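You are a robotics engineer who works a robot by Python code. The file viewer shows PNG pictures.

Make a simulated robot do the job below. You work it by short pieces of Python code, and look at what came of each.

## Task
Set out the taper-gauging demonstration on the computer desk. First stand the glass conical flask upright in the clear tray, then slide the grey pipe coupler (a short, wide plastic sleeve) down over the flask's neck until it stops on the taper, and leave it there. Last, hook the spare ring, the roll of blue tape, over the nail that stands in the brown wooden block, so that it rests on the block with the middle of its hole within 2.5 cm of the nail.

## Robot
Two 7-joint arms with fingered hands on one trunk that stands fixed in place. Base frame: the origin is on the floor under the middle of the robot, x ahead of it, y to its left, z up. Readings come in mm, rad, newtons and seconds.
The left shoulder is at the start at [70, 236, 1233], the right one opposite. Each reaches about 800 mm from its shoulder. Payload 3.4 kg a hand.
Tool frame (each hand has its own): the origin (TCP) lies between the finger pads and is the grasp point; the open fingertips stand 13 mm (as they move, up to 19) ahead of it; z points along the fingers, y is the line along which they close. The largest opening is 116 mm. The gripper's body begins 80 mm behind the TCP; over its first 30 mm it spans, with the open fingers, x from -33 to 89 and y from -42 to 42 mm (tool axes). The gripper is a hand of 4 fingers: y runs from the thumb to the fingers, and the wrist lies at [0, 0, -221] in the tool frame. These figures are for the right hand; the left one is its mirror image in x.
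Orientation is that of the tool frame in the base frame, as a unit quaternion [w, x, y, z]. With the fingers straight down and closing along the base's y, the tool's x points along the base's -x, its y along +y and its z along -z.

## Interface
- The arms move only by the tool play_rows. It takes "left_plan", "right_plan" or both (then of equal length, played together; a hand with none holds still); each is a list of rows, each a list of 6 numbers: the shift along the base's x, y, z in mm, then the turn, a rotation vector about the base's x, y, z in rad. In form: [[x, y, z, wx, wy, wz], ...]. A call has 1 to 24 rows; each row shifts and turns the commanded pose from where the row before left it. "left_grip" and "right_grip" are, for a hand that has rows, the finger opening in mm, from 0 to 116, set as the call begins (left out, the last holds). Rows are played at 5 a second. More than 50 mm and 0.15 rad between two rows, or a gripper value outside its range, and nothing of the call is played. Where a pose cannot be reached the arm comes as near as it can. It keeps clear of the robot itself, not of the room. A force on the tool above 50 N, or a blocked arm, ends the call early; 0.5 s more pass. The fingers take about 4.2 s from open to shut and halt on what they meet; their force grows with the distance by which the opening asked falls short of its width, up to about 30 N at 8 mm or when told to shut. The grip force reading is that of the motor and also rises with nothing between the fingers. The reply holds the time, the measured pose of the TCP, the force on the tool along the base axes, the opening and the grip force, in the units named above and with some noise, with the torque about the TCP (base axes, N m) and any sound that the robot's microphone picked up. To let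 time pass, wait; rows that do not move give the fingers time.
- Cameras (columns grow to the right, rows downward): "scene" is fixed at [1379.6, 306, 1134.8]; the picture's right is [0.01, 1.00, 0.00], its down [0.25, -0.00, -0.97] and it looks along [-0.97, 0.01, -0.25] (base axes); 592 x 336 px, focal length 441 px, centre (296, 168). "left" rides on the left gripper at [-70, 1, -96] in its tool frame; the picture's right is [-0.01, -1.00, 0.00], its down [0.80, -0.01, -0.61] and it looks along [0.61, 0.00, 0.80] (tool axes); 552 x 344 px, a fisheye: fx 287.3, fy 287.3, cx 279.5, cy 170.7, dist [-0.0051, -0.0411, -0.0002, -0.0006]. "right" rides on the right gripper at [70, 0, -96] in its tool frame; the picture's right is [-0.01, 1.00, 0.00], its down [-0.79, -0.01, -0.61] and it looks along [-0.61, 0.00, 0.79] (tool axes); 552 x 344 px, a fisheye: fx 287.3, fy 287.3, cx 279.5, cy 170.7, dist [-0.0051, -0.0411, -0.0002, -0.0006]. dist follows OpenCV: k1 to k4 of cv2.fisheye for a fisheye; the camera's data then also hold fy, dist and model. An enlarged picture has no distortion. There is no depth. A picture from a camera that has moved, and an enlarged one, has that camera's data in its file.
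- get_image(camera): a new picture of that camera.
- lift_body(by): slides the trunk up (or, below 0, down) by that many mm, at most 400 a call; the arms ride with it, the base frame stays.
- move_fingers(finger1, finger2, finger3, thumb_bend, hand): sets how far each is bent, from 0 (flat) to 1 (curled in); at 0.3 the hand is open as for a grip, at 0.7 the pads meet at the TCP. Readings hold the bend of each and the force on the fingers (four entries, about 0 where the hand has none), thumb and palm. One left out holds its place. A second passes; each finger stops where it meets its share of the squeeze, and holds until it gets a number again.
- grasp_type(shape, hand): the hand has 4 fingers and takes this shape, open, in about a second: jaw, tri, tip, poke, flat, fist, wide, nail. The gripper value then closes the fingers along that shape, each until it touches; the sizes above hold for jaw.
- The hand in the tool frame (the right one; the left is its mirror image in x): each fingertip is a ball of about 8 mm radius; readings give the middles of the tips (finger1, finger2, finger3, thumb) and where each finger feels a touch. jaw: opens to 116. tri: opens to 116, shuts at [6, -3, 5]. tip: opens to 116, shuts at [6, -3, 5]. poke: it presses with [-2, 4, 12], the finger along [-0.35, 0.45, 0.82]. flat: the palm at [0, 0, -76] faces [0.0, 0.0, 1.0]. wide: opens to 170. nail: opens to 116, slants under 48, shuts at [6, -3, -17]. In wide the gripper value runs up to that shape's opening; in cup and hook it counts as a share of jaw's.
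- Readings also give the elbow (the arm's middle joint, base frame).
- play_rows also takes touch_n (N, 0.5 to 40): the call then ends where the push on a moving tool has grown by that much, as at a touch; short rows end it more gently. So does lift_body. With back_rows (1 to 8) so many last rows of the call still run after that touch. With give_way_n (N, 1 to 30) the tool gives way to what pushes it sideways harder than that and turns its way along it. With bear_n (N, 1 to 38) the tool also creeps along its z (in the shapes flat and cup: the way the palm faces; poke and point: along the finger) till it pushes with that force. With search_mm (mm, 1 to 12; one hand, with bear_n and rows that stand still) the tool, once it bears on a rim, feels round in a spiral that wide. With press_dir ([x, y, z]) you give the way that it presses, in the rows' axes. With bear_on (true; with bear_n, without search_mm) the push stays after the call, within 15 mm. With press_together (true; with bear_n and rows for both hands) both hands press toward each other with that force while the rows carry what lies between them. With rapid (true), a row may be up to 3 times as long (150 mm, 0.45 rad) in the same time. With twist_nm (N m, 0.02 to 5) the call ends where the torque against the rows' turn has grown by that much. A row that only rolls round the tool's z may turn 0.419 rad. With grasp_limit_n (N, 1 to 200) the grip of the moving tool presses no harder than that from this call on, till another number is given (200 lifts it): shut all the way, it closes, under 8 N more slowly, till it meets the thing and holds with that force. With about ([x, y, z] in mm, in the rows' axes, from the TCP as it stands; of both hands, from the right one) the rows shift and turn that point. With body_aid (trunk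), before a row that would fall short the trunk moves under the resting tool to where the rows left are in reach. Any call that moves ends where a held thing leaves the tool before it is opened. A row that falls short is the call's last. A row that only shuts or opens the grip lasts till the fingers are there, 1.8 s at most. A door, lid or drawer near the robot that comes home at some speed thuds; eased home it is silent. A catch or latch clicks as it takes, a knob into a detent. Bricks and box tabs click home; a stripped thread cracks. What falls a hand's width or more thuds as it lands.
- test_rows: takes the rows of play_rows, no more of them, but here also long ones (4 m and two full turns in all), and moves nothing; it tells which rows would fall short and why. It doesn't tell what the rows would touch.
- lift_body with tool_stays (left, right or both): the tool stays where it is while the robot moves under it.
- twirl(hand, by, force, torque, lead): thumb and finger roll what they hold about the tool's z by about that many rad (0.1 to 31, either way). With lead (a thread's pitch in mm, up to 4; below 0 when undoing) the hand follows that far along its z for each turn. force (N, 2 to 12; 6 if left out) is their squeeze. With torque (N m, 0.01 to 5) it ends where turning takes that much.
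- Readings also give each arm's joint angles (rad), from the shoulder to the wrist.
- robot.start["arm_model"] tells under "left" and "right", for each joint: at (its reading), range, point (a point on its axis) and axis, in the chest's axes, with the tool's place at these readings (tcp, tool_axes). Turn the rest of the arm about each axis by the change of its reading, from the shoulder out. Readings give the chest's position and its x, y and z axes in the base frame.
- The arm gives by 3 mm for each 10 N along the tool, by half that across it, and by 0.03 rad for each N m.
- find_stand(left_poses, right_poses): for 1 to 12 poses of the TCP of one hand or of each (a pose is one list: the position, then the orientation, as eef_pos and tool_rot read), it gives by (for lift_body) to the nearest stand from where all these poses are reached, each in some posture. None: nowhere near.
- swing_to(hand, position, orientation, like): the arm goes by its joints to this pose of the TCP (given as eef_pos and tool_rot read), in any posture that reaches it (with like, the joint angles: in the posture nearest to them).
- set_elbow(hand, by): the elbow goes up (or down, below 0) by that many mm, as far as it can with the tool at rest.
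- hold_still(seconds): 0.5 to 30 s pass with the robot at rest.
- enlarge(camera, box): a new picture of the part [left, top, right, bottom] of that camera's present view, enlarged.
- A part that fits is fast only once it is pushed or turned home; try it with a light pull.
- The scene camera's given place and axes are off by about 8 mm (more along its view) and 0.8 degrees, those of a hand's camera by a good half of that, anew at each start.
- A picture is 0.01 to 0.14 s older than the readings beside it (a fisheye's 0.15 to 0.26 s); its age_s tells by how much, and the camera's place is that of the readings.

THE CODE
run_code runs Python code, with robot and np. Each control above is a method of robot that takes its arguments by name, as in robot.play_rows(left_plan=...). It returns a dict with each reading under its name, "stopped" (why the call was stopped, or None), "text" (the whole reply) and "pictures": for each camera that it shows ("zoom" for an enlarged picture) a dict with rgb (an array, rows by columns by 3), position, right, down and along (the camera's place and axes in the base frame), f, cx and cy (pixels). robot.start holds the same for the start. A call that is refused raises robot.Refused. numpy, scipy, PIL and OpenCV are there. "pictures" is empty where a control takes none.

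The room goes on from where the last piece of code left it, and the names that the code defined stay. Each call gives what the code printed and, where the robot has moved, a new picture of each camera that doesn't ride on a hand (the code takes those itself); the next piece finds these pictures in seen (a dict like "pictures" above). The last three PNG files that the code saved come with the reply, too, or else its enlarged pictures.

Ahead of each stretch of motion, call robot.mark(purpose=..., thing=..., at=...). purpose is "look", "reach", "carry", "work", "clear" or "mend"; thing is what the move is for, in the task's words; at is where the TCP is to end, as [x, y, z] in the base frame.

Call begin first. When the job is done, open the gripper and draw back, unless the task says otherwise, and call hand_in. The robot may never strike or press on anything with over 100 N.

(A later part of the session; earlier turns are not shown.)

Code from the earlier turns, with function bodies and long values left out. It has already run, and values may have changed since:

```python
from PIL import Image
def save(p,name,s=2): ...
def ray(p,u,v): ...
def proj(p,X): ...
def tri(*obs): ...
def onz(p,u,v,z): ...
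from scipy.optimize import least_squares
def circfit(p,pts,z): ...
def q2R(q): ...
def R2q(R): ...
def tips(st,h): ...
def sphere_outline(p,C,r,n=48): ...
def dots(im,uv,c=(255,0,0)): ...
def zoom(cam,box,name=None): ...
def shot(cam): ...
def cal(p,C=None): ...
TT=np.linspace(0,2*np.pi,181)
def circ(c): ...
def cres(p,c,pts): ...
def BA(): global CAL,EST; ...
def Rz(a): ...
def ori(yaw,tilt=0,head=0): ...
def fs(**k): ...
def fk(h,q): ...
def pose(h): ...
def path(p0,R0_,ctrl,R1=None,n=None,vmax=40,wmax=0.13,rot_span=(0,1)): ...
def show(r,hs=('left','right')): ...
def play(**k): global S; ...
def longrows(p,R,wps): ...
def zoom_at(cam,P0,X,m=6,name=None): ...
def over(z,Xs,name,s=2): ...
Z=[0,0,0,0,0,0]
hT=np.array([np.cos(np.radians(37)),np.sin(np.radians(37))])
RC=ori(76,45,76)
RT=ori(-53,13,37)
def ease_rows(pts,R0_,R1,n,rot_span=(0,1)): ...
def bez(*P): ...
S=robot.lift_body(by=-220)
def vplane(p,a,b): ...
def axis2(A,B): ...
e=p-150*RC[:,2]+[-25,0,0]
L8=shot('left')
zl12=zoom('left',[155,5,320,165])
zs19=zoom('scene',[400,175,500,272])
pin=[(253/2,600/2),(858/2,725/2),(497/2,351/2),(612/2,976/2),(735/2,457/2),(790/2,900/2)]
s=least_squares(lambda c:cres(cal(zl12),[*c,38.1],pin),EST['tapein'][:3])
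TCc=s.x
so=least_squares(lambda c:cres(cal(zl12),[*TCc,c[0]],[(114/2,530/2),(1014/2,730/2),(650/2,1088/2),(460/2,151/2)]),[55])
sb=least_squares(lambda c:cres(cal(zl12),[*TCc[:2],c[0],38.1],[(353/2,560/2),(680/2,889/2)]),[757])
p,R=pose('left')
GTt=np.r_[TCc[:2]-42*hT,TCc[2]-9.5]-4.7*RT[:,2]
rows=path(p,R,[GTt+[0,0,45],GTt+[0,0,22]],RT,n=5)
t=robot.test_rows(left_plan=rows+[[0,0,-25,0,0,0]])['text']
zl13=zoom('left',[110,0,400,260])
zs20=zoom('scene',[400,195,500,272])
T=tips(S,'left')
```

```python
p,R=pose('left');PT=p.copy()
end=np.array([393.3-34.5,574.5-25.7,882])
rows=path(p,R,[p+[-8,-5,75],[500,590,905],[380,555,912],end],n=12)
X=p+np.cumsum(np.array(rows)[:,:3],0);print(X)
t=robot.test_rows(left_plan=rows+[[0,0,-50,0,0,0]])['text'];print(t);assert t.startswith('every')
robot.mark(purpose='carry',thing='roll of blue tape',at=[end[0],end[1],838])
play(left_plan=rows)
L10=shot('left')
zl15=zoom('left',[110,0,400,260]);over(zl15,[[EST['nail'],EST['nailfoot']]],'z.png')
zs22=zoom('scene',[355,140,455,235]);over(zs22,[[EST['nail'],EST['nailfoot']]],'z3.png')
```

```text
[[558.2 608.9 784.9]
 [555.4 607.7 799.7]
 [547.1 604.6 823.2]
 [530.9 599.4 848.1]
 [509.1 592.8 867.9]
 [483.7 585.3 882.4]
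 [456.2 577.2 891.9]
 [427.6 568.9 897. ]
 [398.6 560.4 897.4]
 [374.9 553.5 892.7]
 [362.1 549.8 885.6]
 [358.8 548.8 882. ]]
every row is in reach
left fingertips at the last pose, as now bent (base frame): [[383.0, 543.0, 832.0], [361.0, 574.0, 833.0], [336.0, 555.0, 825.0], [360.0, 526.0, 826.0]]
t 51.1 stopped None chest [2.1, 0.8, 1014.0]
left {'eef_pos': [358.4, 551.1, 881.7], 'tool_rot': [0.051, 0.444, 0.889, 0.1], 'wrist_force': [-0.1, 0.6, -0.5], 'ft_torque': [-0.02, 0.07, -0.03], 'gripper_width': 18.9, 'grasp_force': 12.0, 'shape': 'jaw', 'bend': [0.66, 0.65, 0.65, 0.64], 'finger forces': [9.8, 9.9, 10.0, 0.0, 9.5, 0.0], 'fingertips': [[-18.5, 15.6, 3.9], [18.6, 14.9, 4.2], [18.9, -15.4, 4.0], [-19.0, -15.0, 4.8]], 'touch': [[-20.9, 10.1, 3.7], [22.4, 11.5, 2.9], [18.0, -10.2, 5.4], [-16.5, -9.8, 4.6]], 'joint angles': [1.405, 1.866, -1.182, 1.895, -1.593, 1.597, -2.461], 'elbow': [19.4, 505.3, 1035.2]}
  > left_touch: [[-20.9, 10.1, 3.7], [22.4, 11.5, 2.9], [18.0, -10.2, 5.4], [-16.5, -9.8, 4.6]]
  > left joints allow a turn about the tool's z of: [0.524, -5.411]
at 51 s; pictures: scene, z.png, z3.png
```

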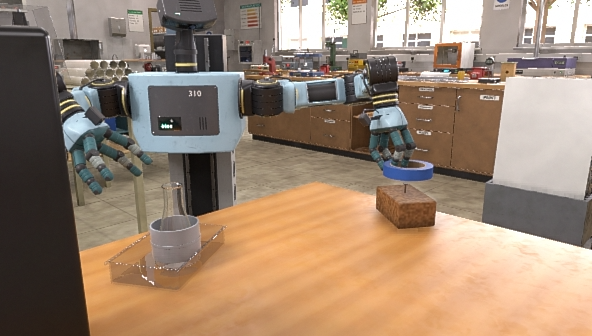

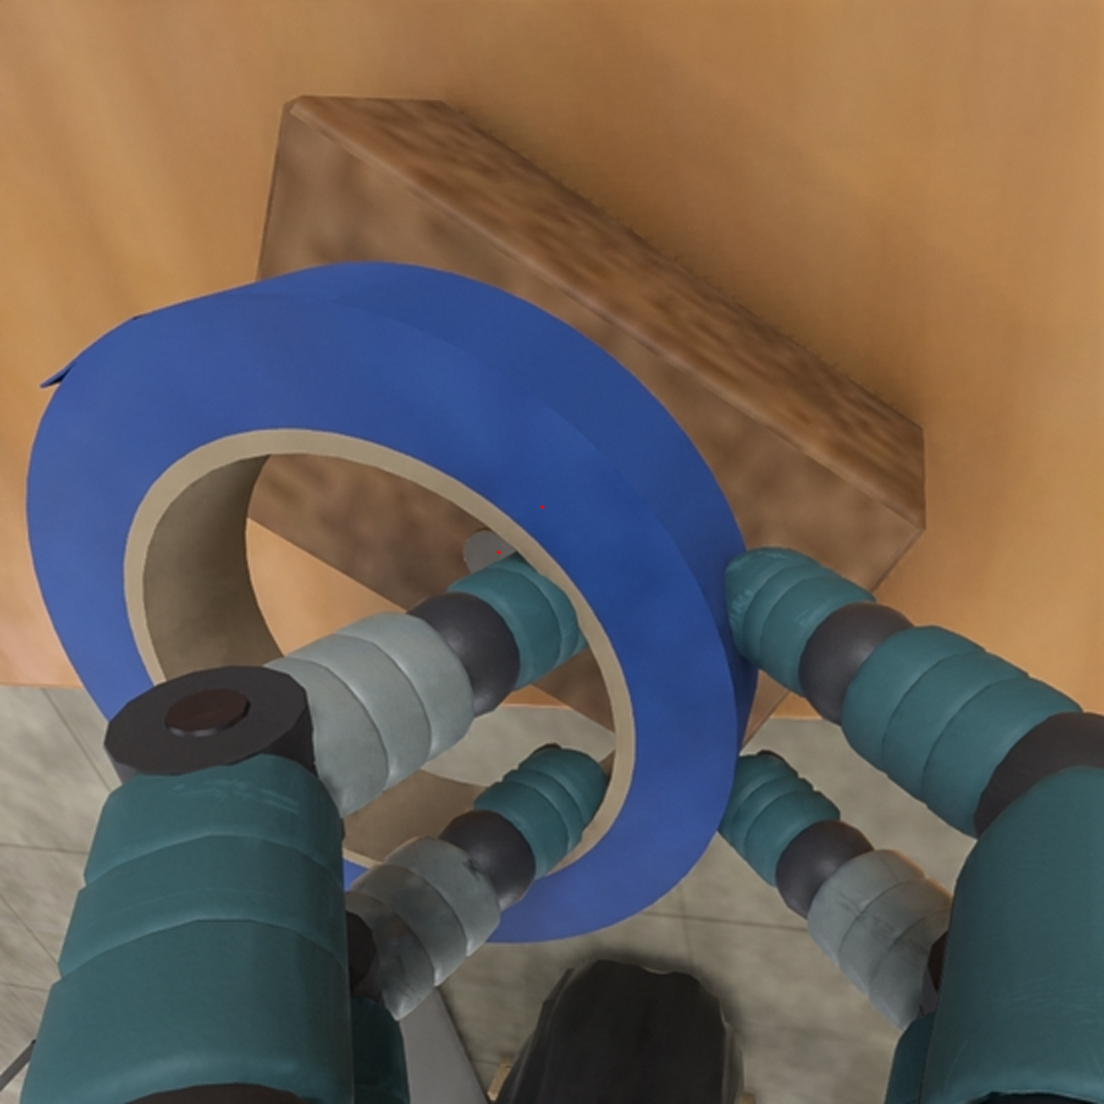

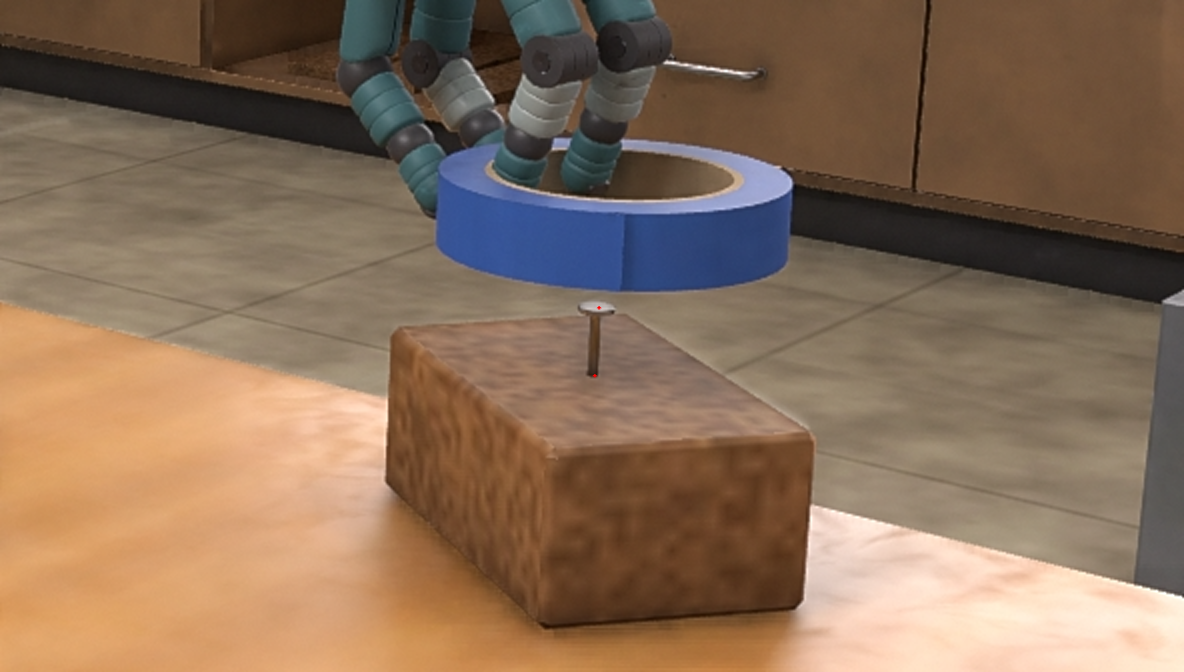

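```python
pin=[(141/2,580/2),(615/2,745/2),(295/2,453/2),(480/2,510/2),(565/2,860/2),(180/2,490/2)]
s=least_squares(lambda c:cres(cal(zl15),[*c,38.1],pin),[393,577,884]);print(s.x,s.fun, onz(cal(zl15),492/2,553/2,840))
p,R=pose('left');e=np.array([p[0],p[1]-3,848])
robot.mark(purpose='carry',thing='roll of blue tape',at=[e[0],e[1],838])
play(left_plan=path(p,R,[e],n=4))
play(left_plan=[[0,0,-2,0,0,0]]*9,touch_n=2.5)
zl16=zoom('left',[110,0,400,260],'z.png')
zs23=zoom('scene',[360,155,450,235],'z3.png')
```

```text
[390.8 577.3 888.2] [ 0.8 -2.  -1.9  3.2  0.8 -0.4] [394.4 576.1 840. ]
t 52.4 stopped None chest [2.0, 0.7, 1014.1]
left {'eef_pos': [359.5, 544.9, 849.0], 'tool_rot': [0.051, 0.444, 0.889, 0.1], 'wrist_force': [0.4, -0.4, -0.5], 'ft_torque': [-0.02, 0.07, -0.02], 'gripper_width': 19.0, 'grasp_force': 12.2, 'shape': 'jaw', 'bend': [0.66, 0.65, 0.65, 0.64], 'finger forces': [9.7, 10.0, 10.0, 0.0, 10.6, 0.0], 'fingertips': [[-18.5, 15.6, 3.9], [18.6, 14.9, 4.2], [18.9, -15.4, 4.0], [-18.0, -15.7, 3.5]], 'touch': [[-21.0, 9.5, 2.6], [21.9, 12.1, 3.4], [18.1, -10.2, 4.9], [-15.5, -10.2, 4.9]], 'joint angles': [1.415, 1.885, -1.292, 1.936, -1.625, 1.503, -2.436], 'elbow': [15.5, 506.1, 1033.9]}
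  > left_touch: [[-21.0, 9.5, 2.6], [21.9, 12.1, 3.4], [18.1, -10.2, 4.9], [-15.5, -10.2, 4.9]]
  > left joints allow a turn about the tool's z of: [0.524, -5.411]
t 54.5 stopped stopped in row 8 (left hand): the force on the tool changed by as much as was asked; the commanded pose now lies on the row's line, as far along as the tool got chest [1.9, 0.6, 1014.0]
left {'eef_pos': [360.1, 545.2, 839.1], 'tool_rot': [0.05, 0.444, 0.889, 0.101], 'wrist_force': [0.8, 0.3, 1.5], 'ft_torque': [-0.05, 0.04, -0.01], 'gripper_width': 19.1, 'grasp_force': 11.9, 'shape': 'jaw', 'bend': [0.66, 0.65, 0.65, 0.64], 'finger forces': [10.1, 10.5, 10.2, 0.0, 10.7, 0.0], 'fingertips': [[-18.5, 15.6, 3.9], [18.6, 14.9, 4.2], [18.9, -15.4, 4.0], [-18.0, -15.7, 3.5]], 'touch': [[-21.4, 9.6, 3.2], [21.9, 11.9, 2.9], [17.9, -10.4, 5.3], [-16.4, -10.9, 4.9]], 'joint angles': [1.398, 1.883, -1.311, 1.934, -1.634, 1.47, -2.433], 'elbow': [15.5, 506.1, 1033.9]}
  > left_touch: [[-21.4, 9.6, 3.2], [21.9, 11.9, 2.9], [17.9, -10.4, 5.3], [-16.4, -10.9, 4.9]]
  > left joints allow a turn about the tool's z of: [0.524, -5.411]
  > stopped in row 8 (left hand): the force on the tool changed by as much as was asked; the commanded pose now lies on the row's line, as far along as the tool got
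at 54 s; pictures: scene, z.png, z3.png
```

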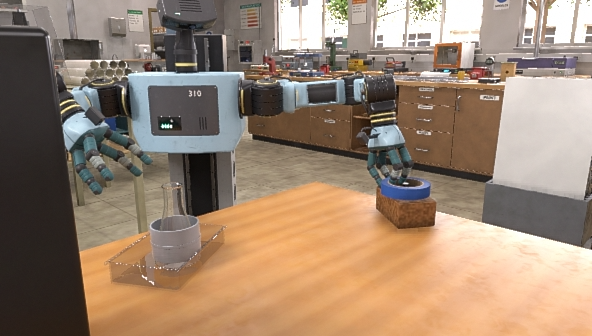

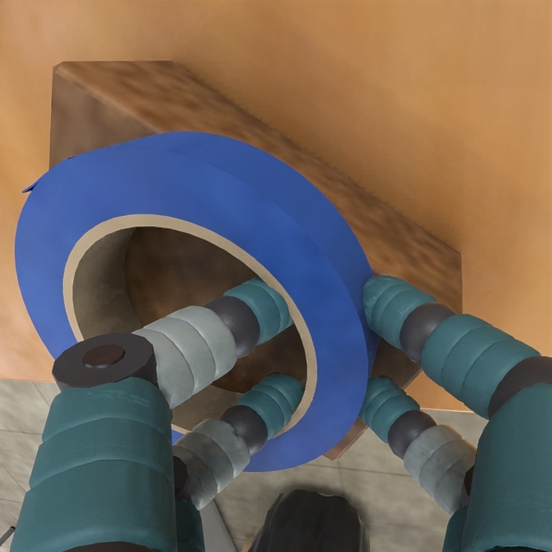

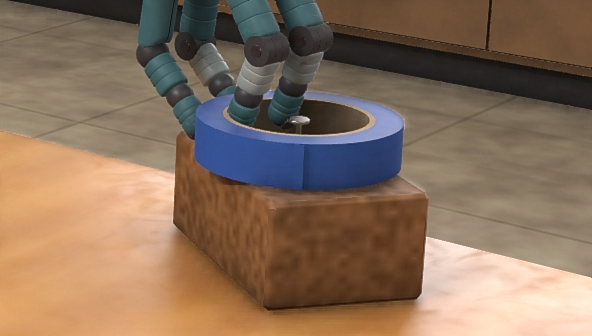

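```python
p,R=pose('left');e=p+[-10,-8,120]
robot.mark(purpose='clear',thing='roll of blue tape',at=e.tolist())
play(left_plan=[Z],left_grip=36)
assert S['left_gripper_width']>32
p,R=pose('left');rows=path(p,R,[p+[0,0,70],e],n=7)
t=robot.test_rows(left_plan=rows)['text'];print(t);assert t.startswith('every')
play(left_plan=rows)
L11=shot('left');save(L11,'l.png')
zs24=zoom('scene',[360,160,450,235]);zs25=zoom('scene',[100,175,235,295])
Image.fromarray(np.vstack([zs24['rgb'],zs25['rgb']])).save('z3.png')
R14=shot('right');zr20=zoom('right',[130,0,350,200],'r.png')
```

```text
t 55.8 stopped None chest [1.8, 0.4, 1014.1]
left {'eef_pos': [360.6, 544.8, 838.8], 'tool_rot': [0.051, 0.444, 0.889, 0.101], 'wrist_force': [0.7, 0.7, 2.0], 'mean force': [0.18, 0.22, 0.68], 'ft_torque': [-0.02, 0.04, -0.02], 'gripper_width': 35.8, 'grasp_force': 0.0, 'shape': 'jaw', 'bend': [0.58, 0.58, 0.58, 0.58], 'finger forces': [0.0, 0.0, 1.1, 0.1, 1.2, 0.1], 'fingertips': [[-18.9, 26.0, 3.9], [18.5, 26.0, 4.4], [18.7, -24.7, 4.8], [-18.2, -26.4, 5.1]], 'touch': [None, None, [19.2, -28.1, 14.1], [-15.5, -28.3, 14.3]], 'joint angles': [1.4, 1.885, -1.309, 1.934, -1.634, 1.468, -2.435], 'elbow': [15.5, 506.1, 1033.9]}
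  > left_mean force: [0.18, 0.22, 0.68]
  > left_touch: [-, -, [19.2, -28.1, 14.1], [-15.5, -28.3, 14.3]]
  > right_mean force: [-0.05, -0.11, 0.11]
  > left joints allow a turn about the tool's z of: [0.524, -5.411]
every row is in reach
left fingertips at the last pose, as now bent (base frame): [[381.0, 539.0, 960.0], [358.0, 569.0, 960.0], [319.0, 540.0, 948.0], [341.0, 509.0, 948.0]]
t 57.7 stopped None chest [2.0, 0.6, 1014.1]
left {'eef_pos': [348.8, 537.6, 957.7], 'tool_rot': [0.051, 0.444, 0.889, 0.101], 'wrist_force': [0.6, -0.3, 0.6], 'ft_torque': [0.02, 0.0, -0.02], 'gripper_width': 35.9, 'grasp_force': 0.1, 'shape': 'jaw', 'bend': [0.58, 0.58, 0.57, 0.58], 'finger forces': [0.1, 0.0, 0.0, 0.1, 0.0, 0.1], 'fingertips': [[-18.9, 26.0, 3.9], [18.5, 26.0, 4.4], [19.0, -26.0, 5.2], [-18.2, -26.4, 5.1]], 'joint angles': [1.477, 1.785, -0.983, 1.85, -1.564, 1.866, -2.447], 'elbow': [36.4, 507.0, 1033.0]}
  > left joints allow a turn about the tool's z of: [0.524, -5.411]
at 58 s; pictures: scene, l.png, z3.png, r.png
```

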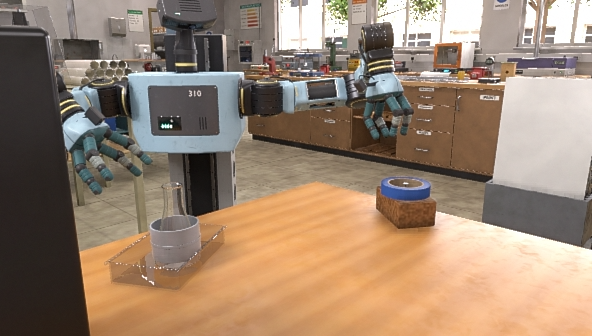

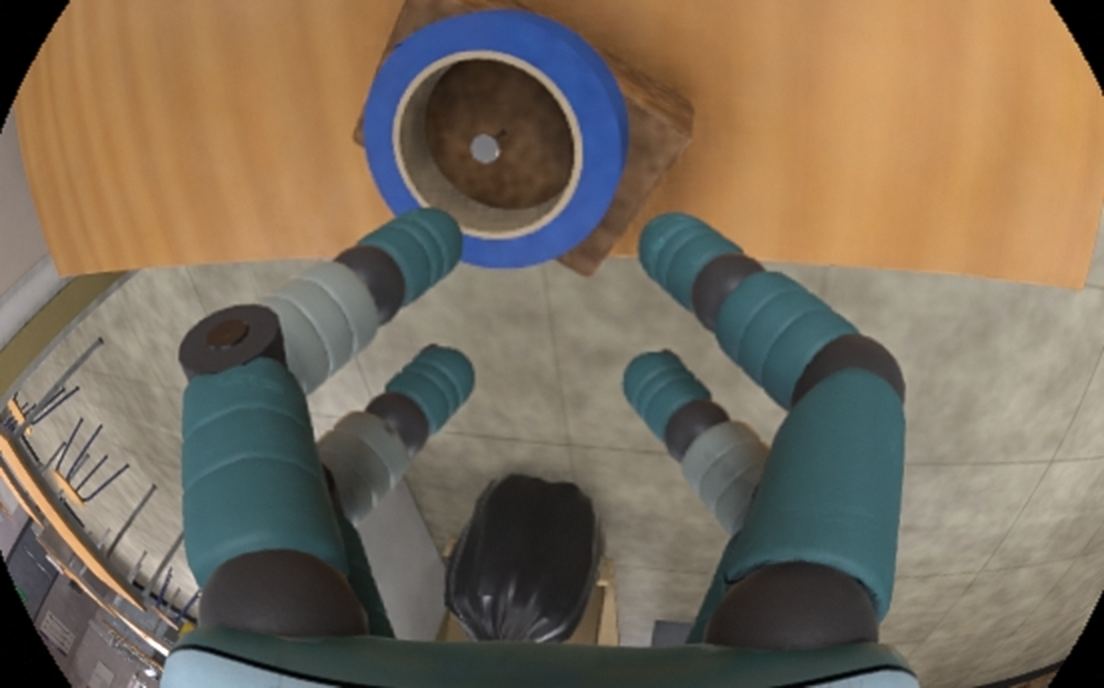

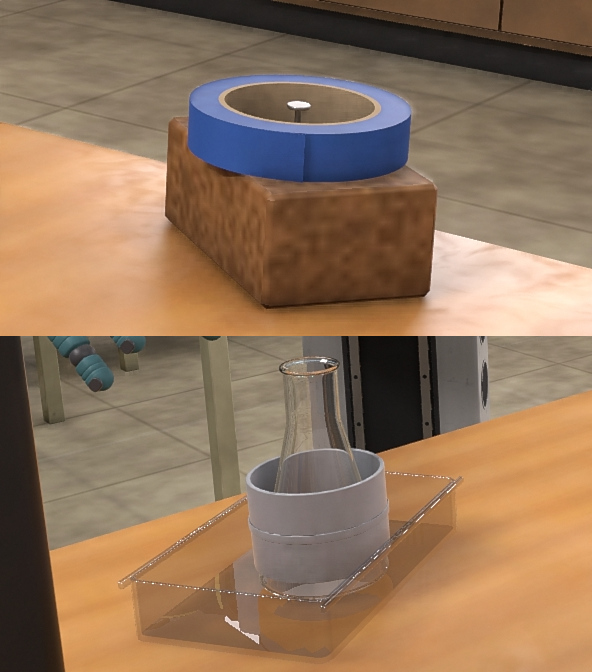

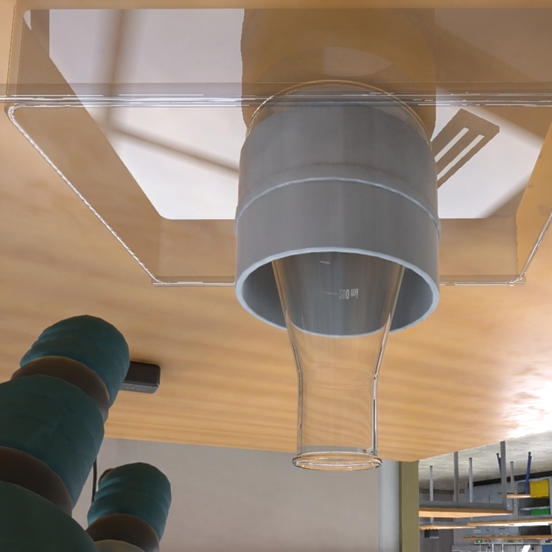

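Request:
hand_in()

```text
Handed in.
```

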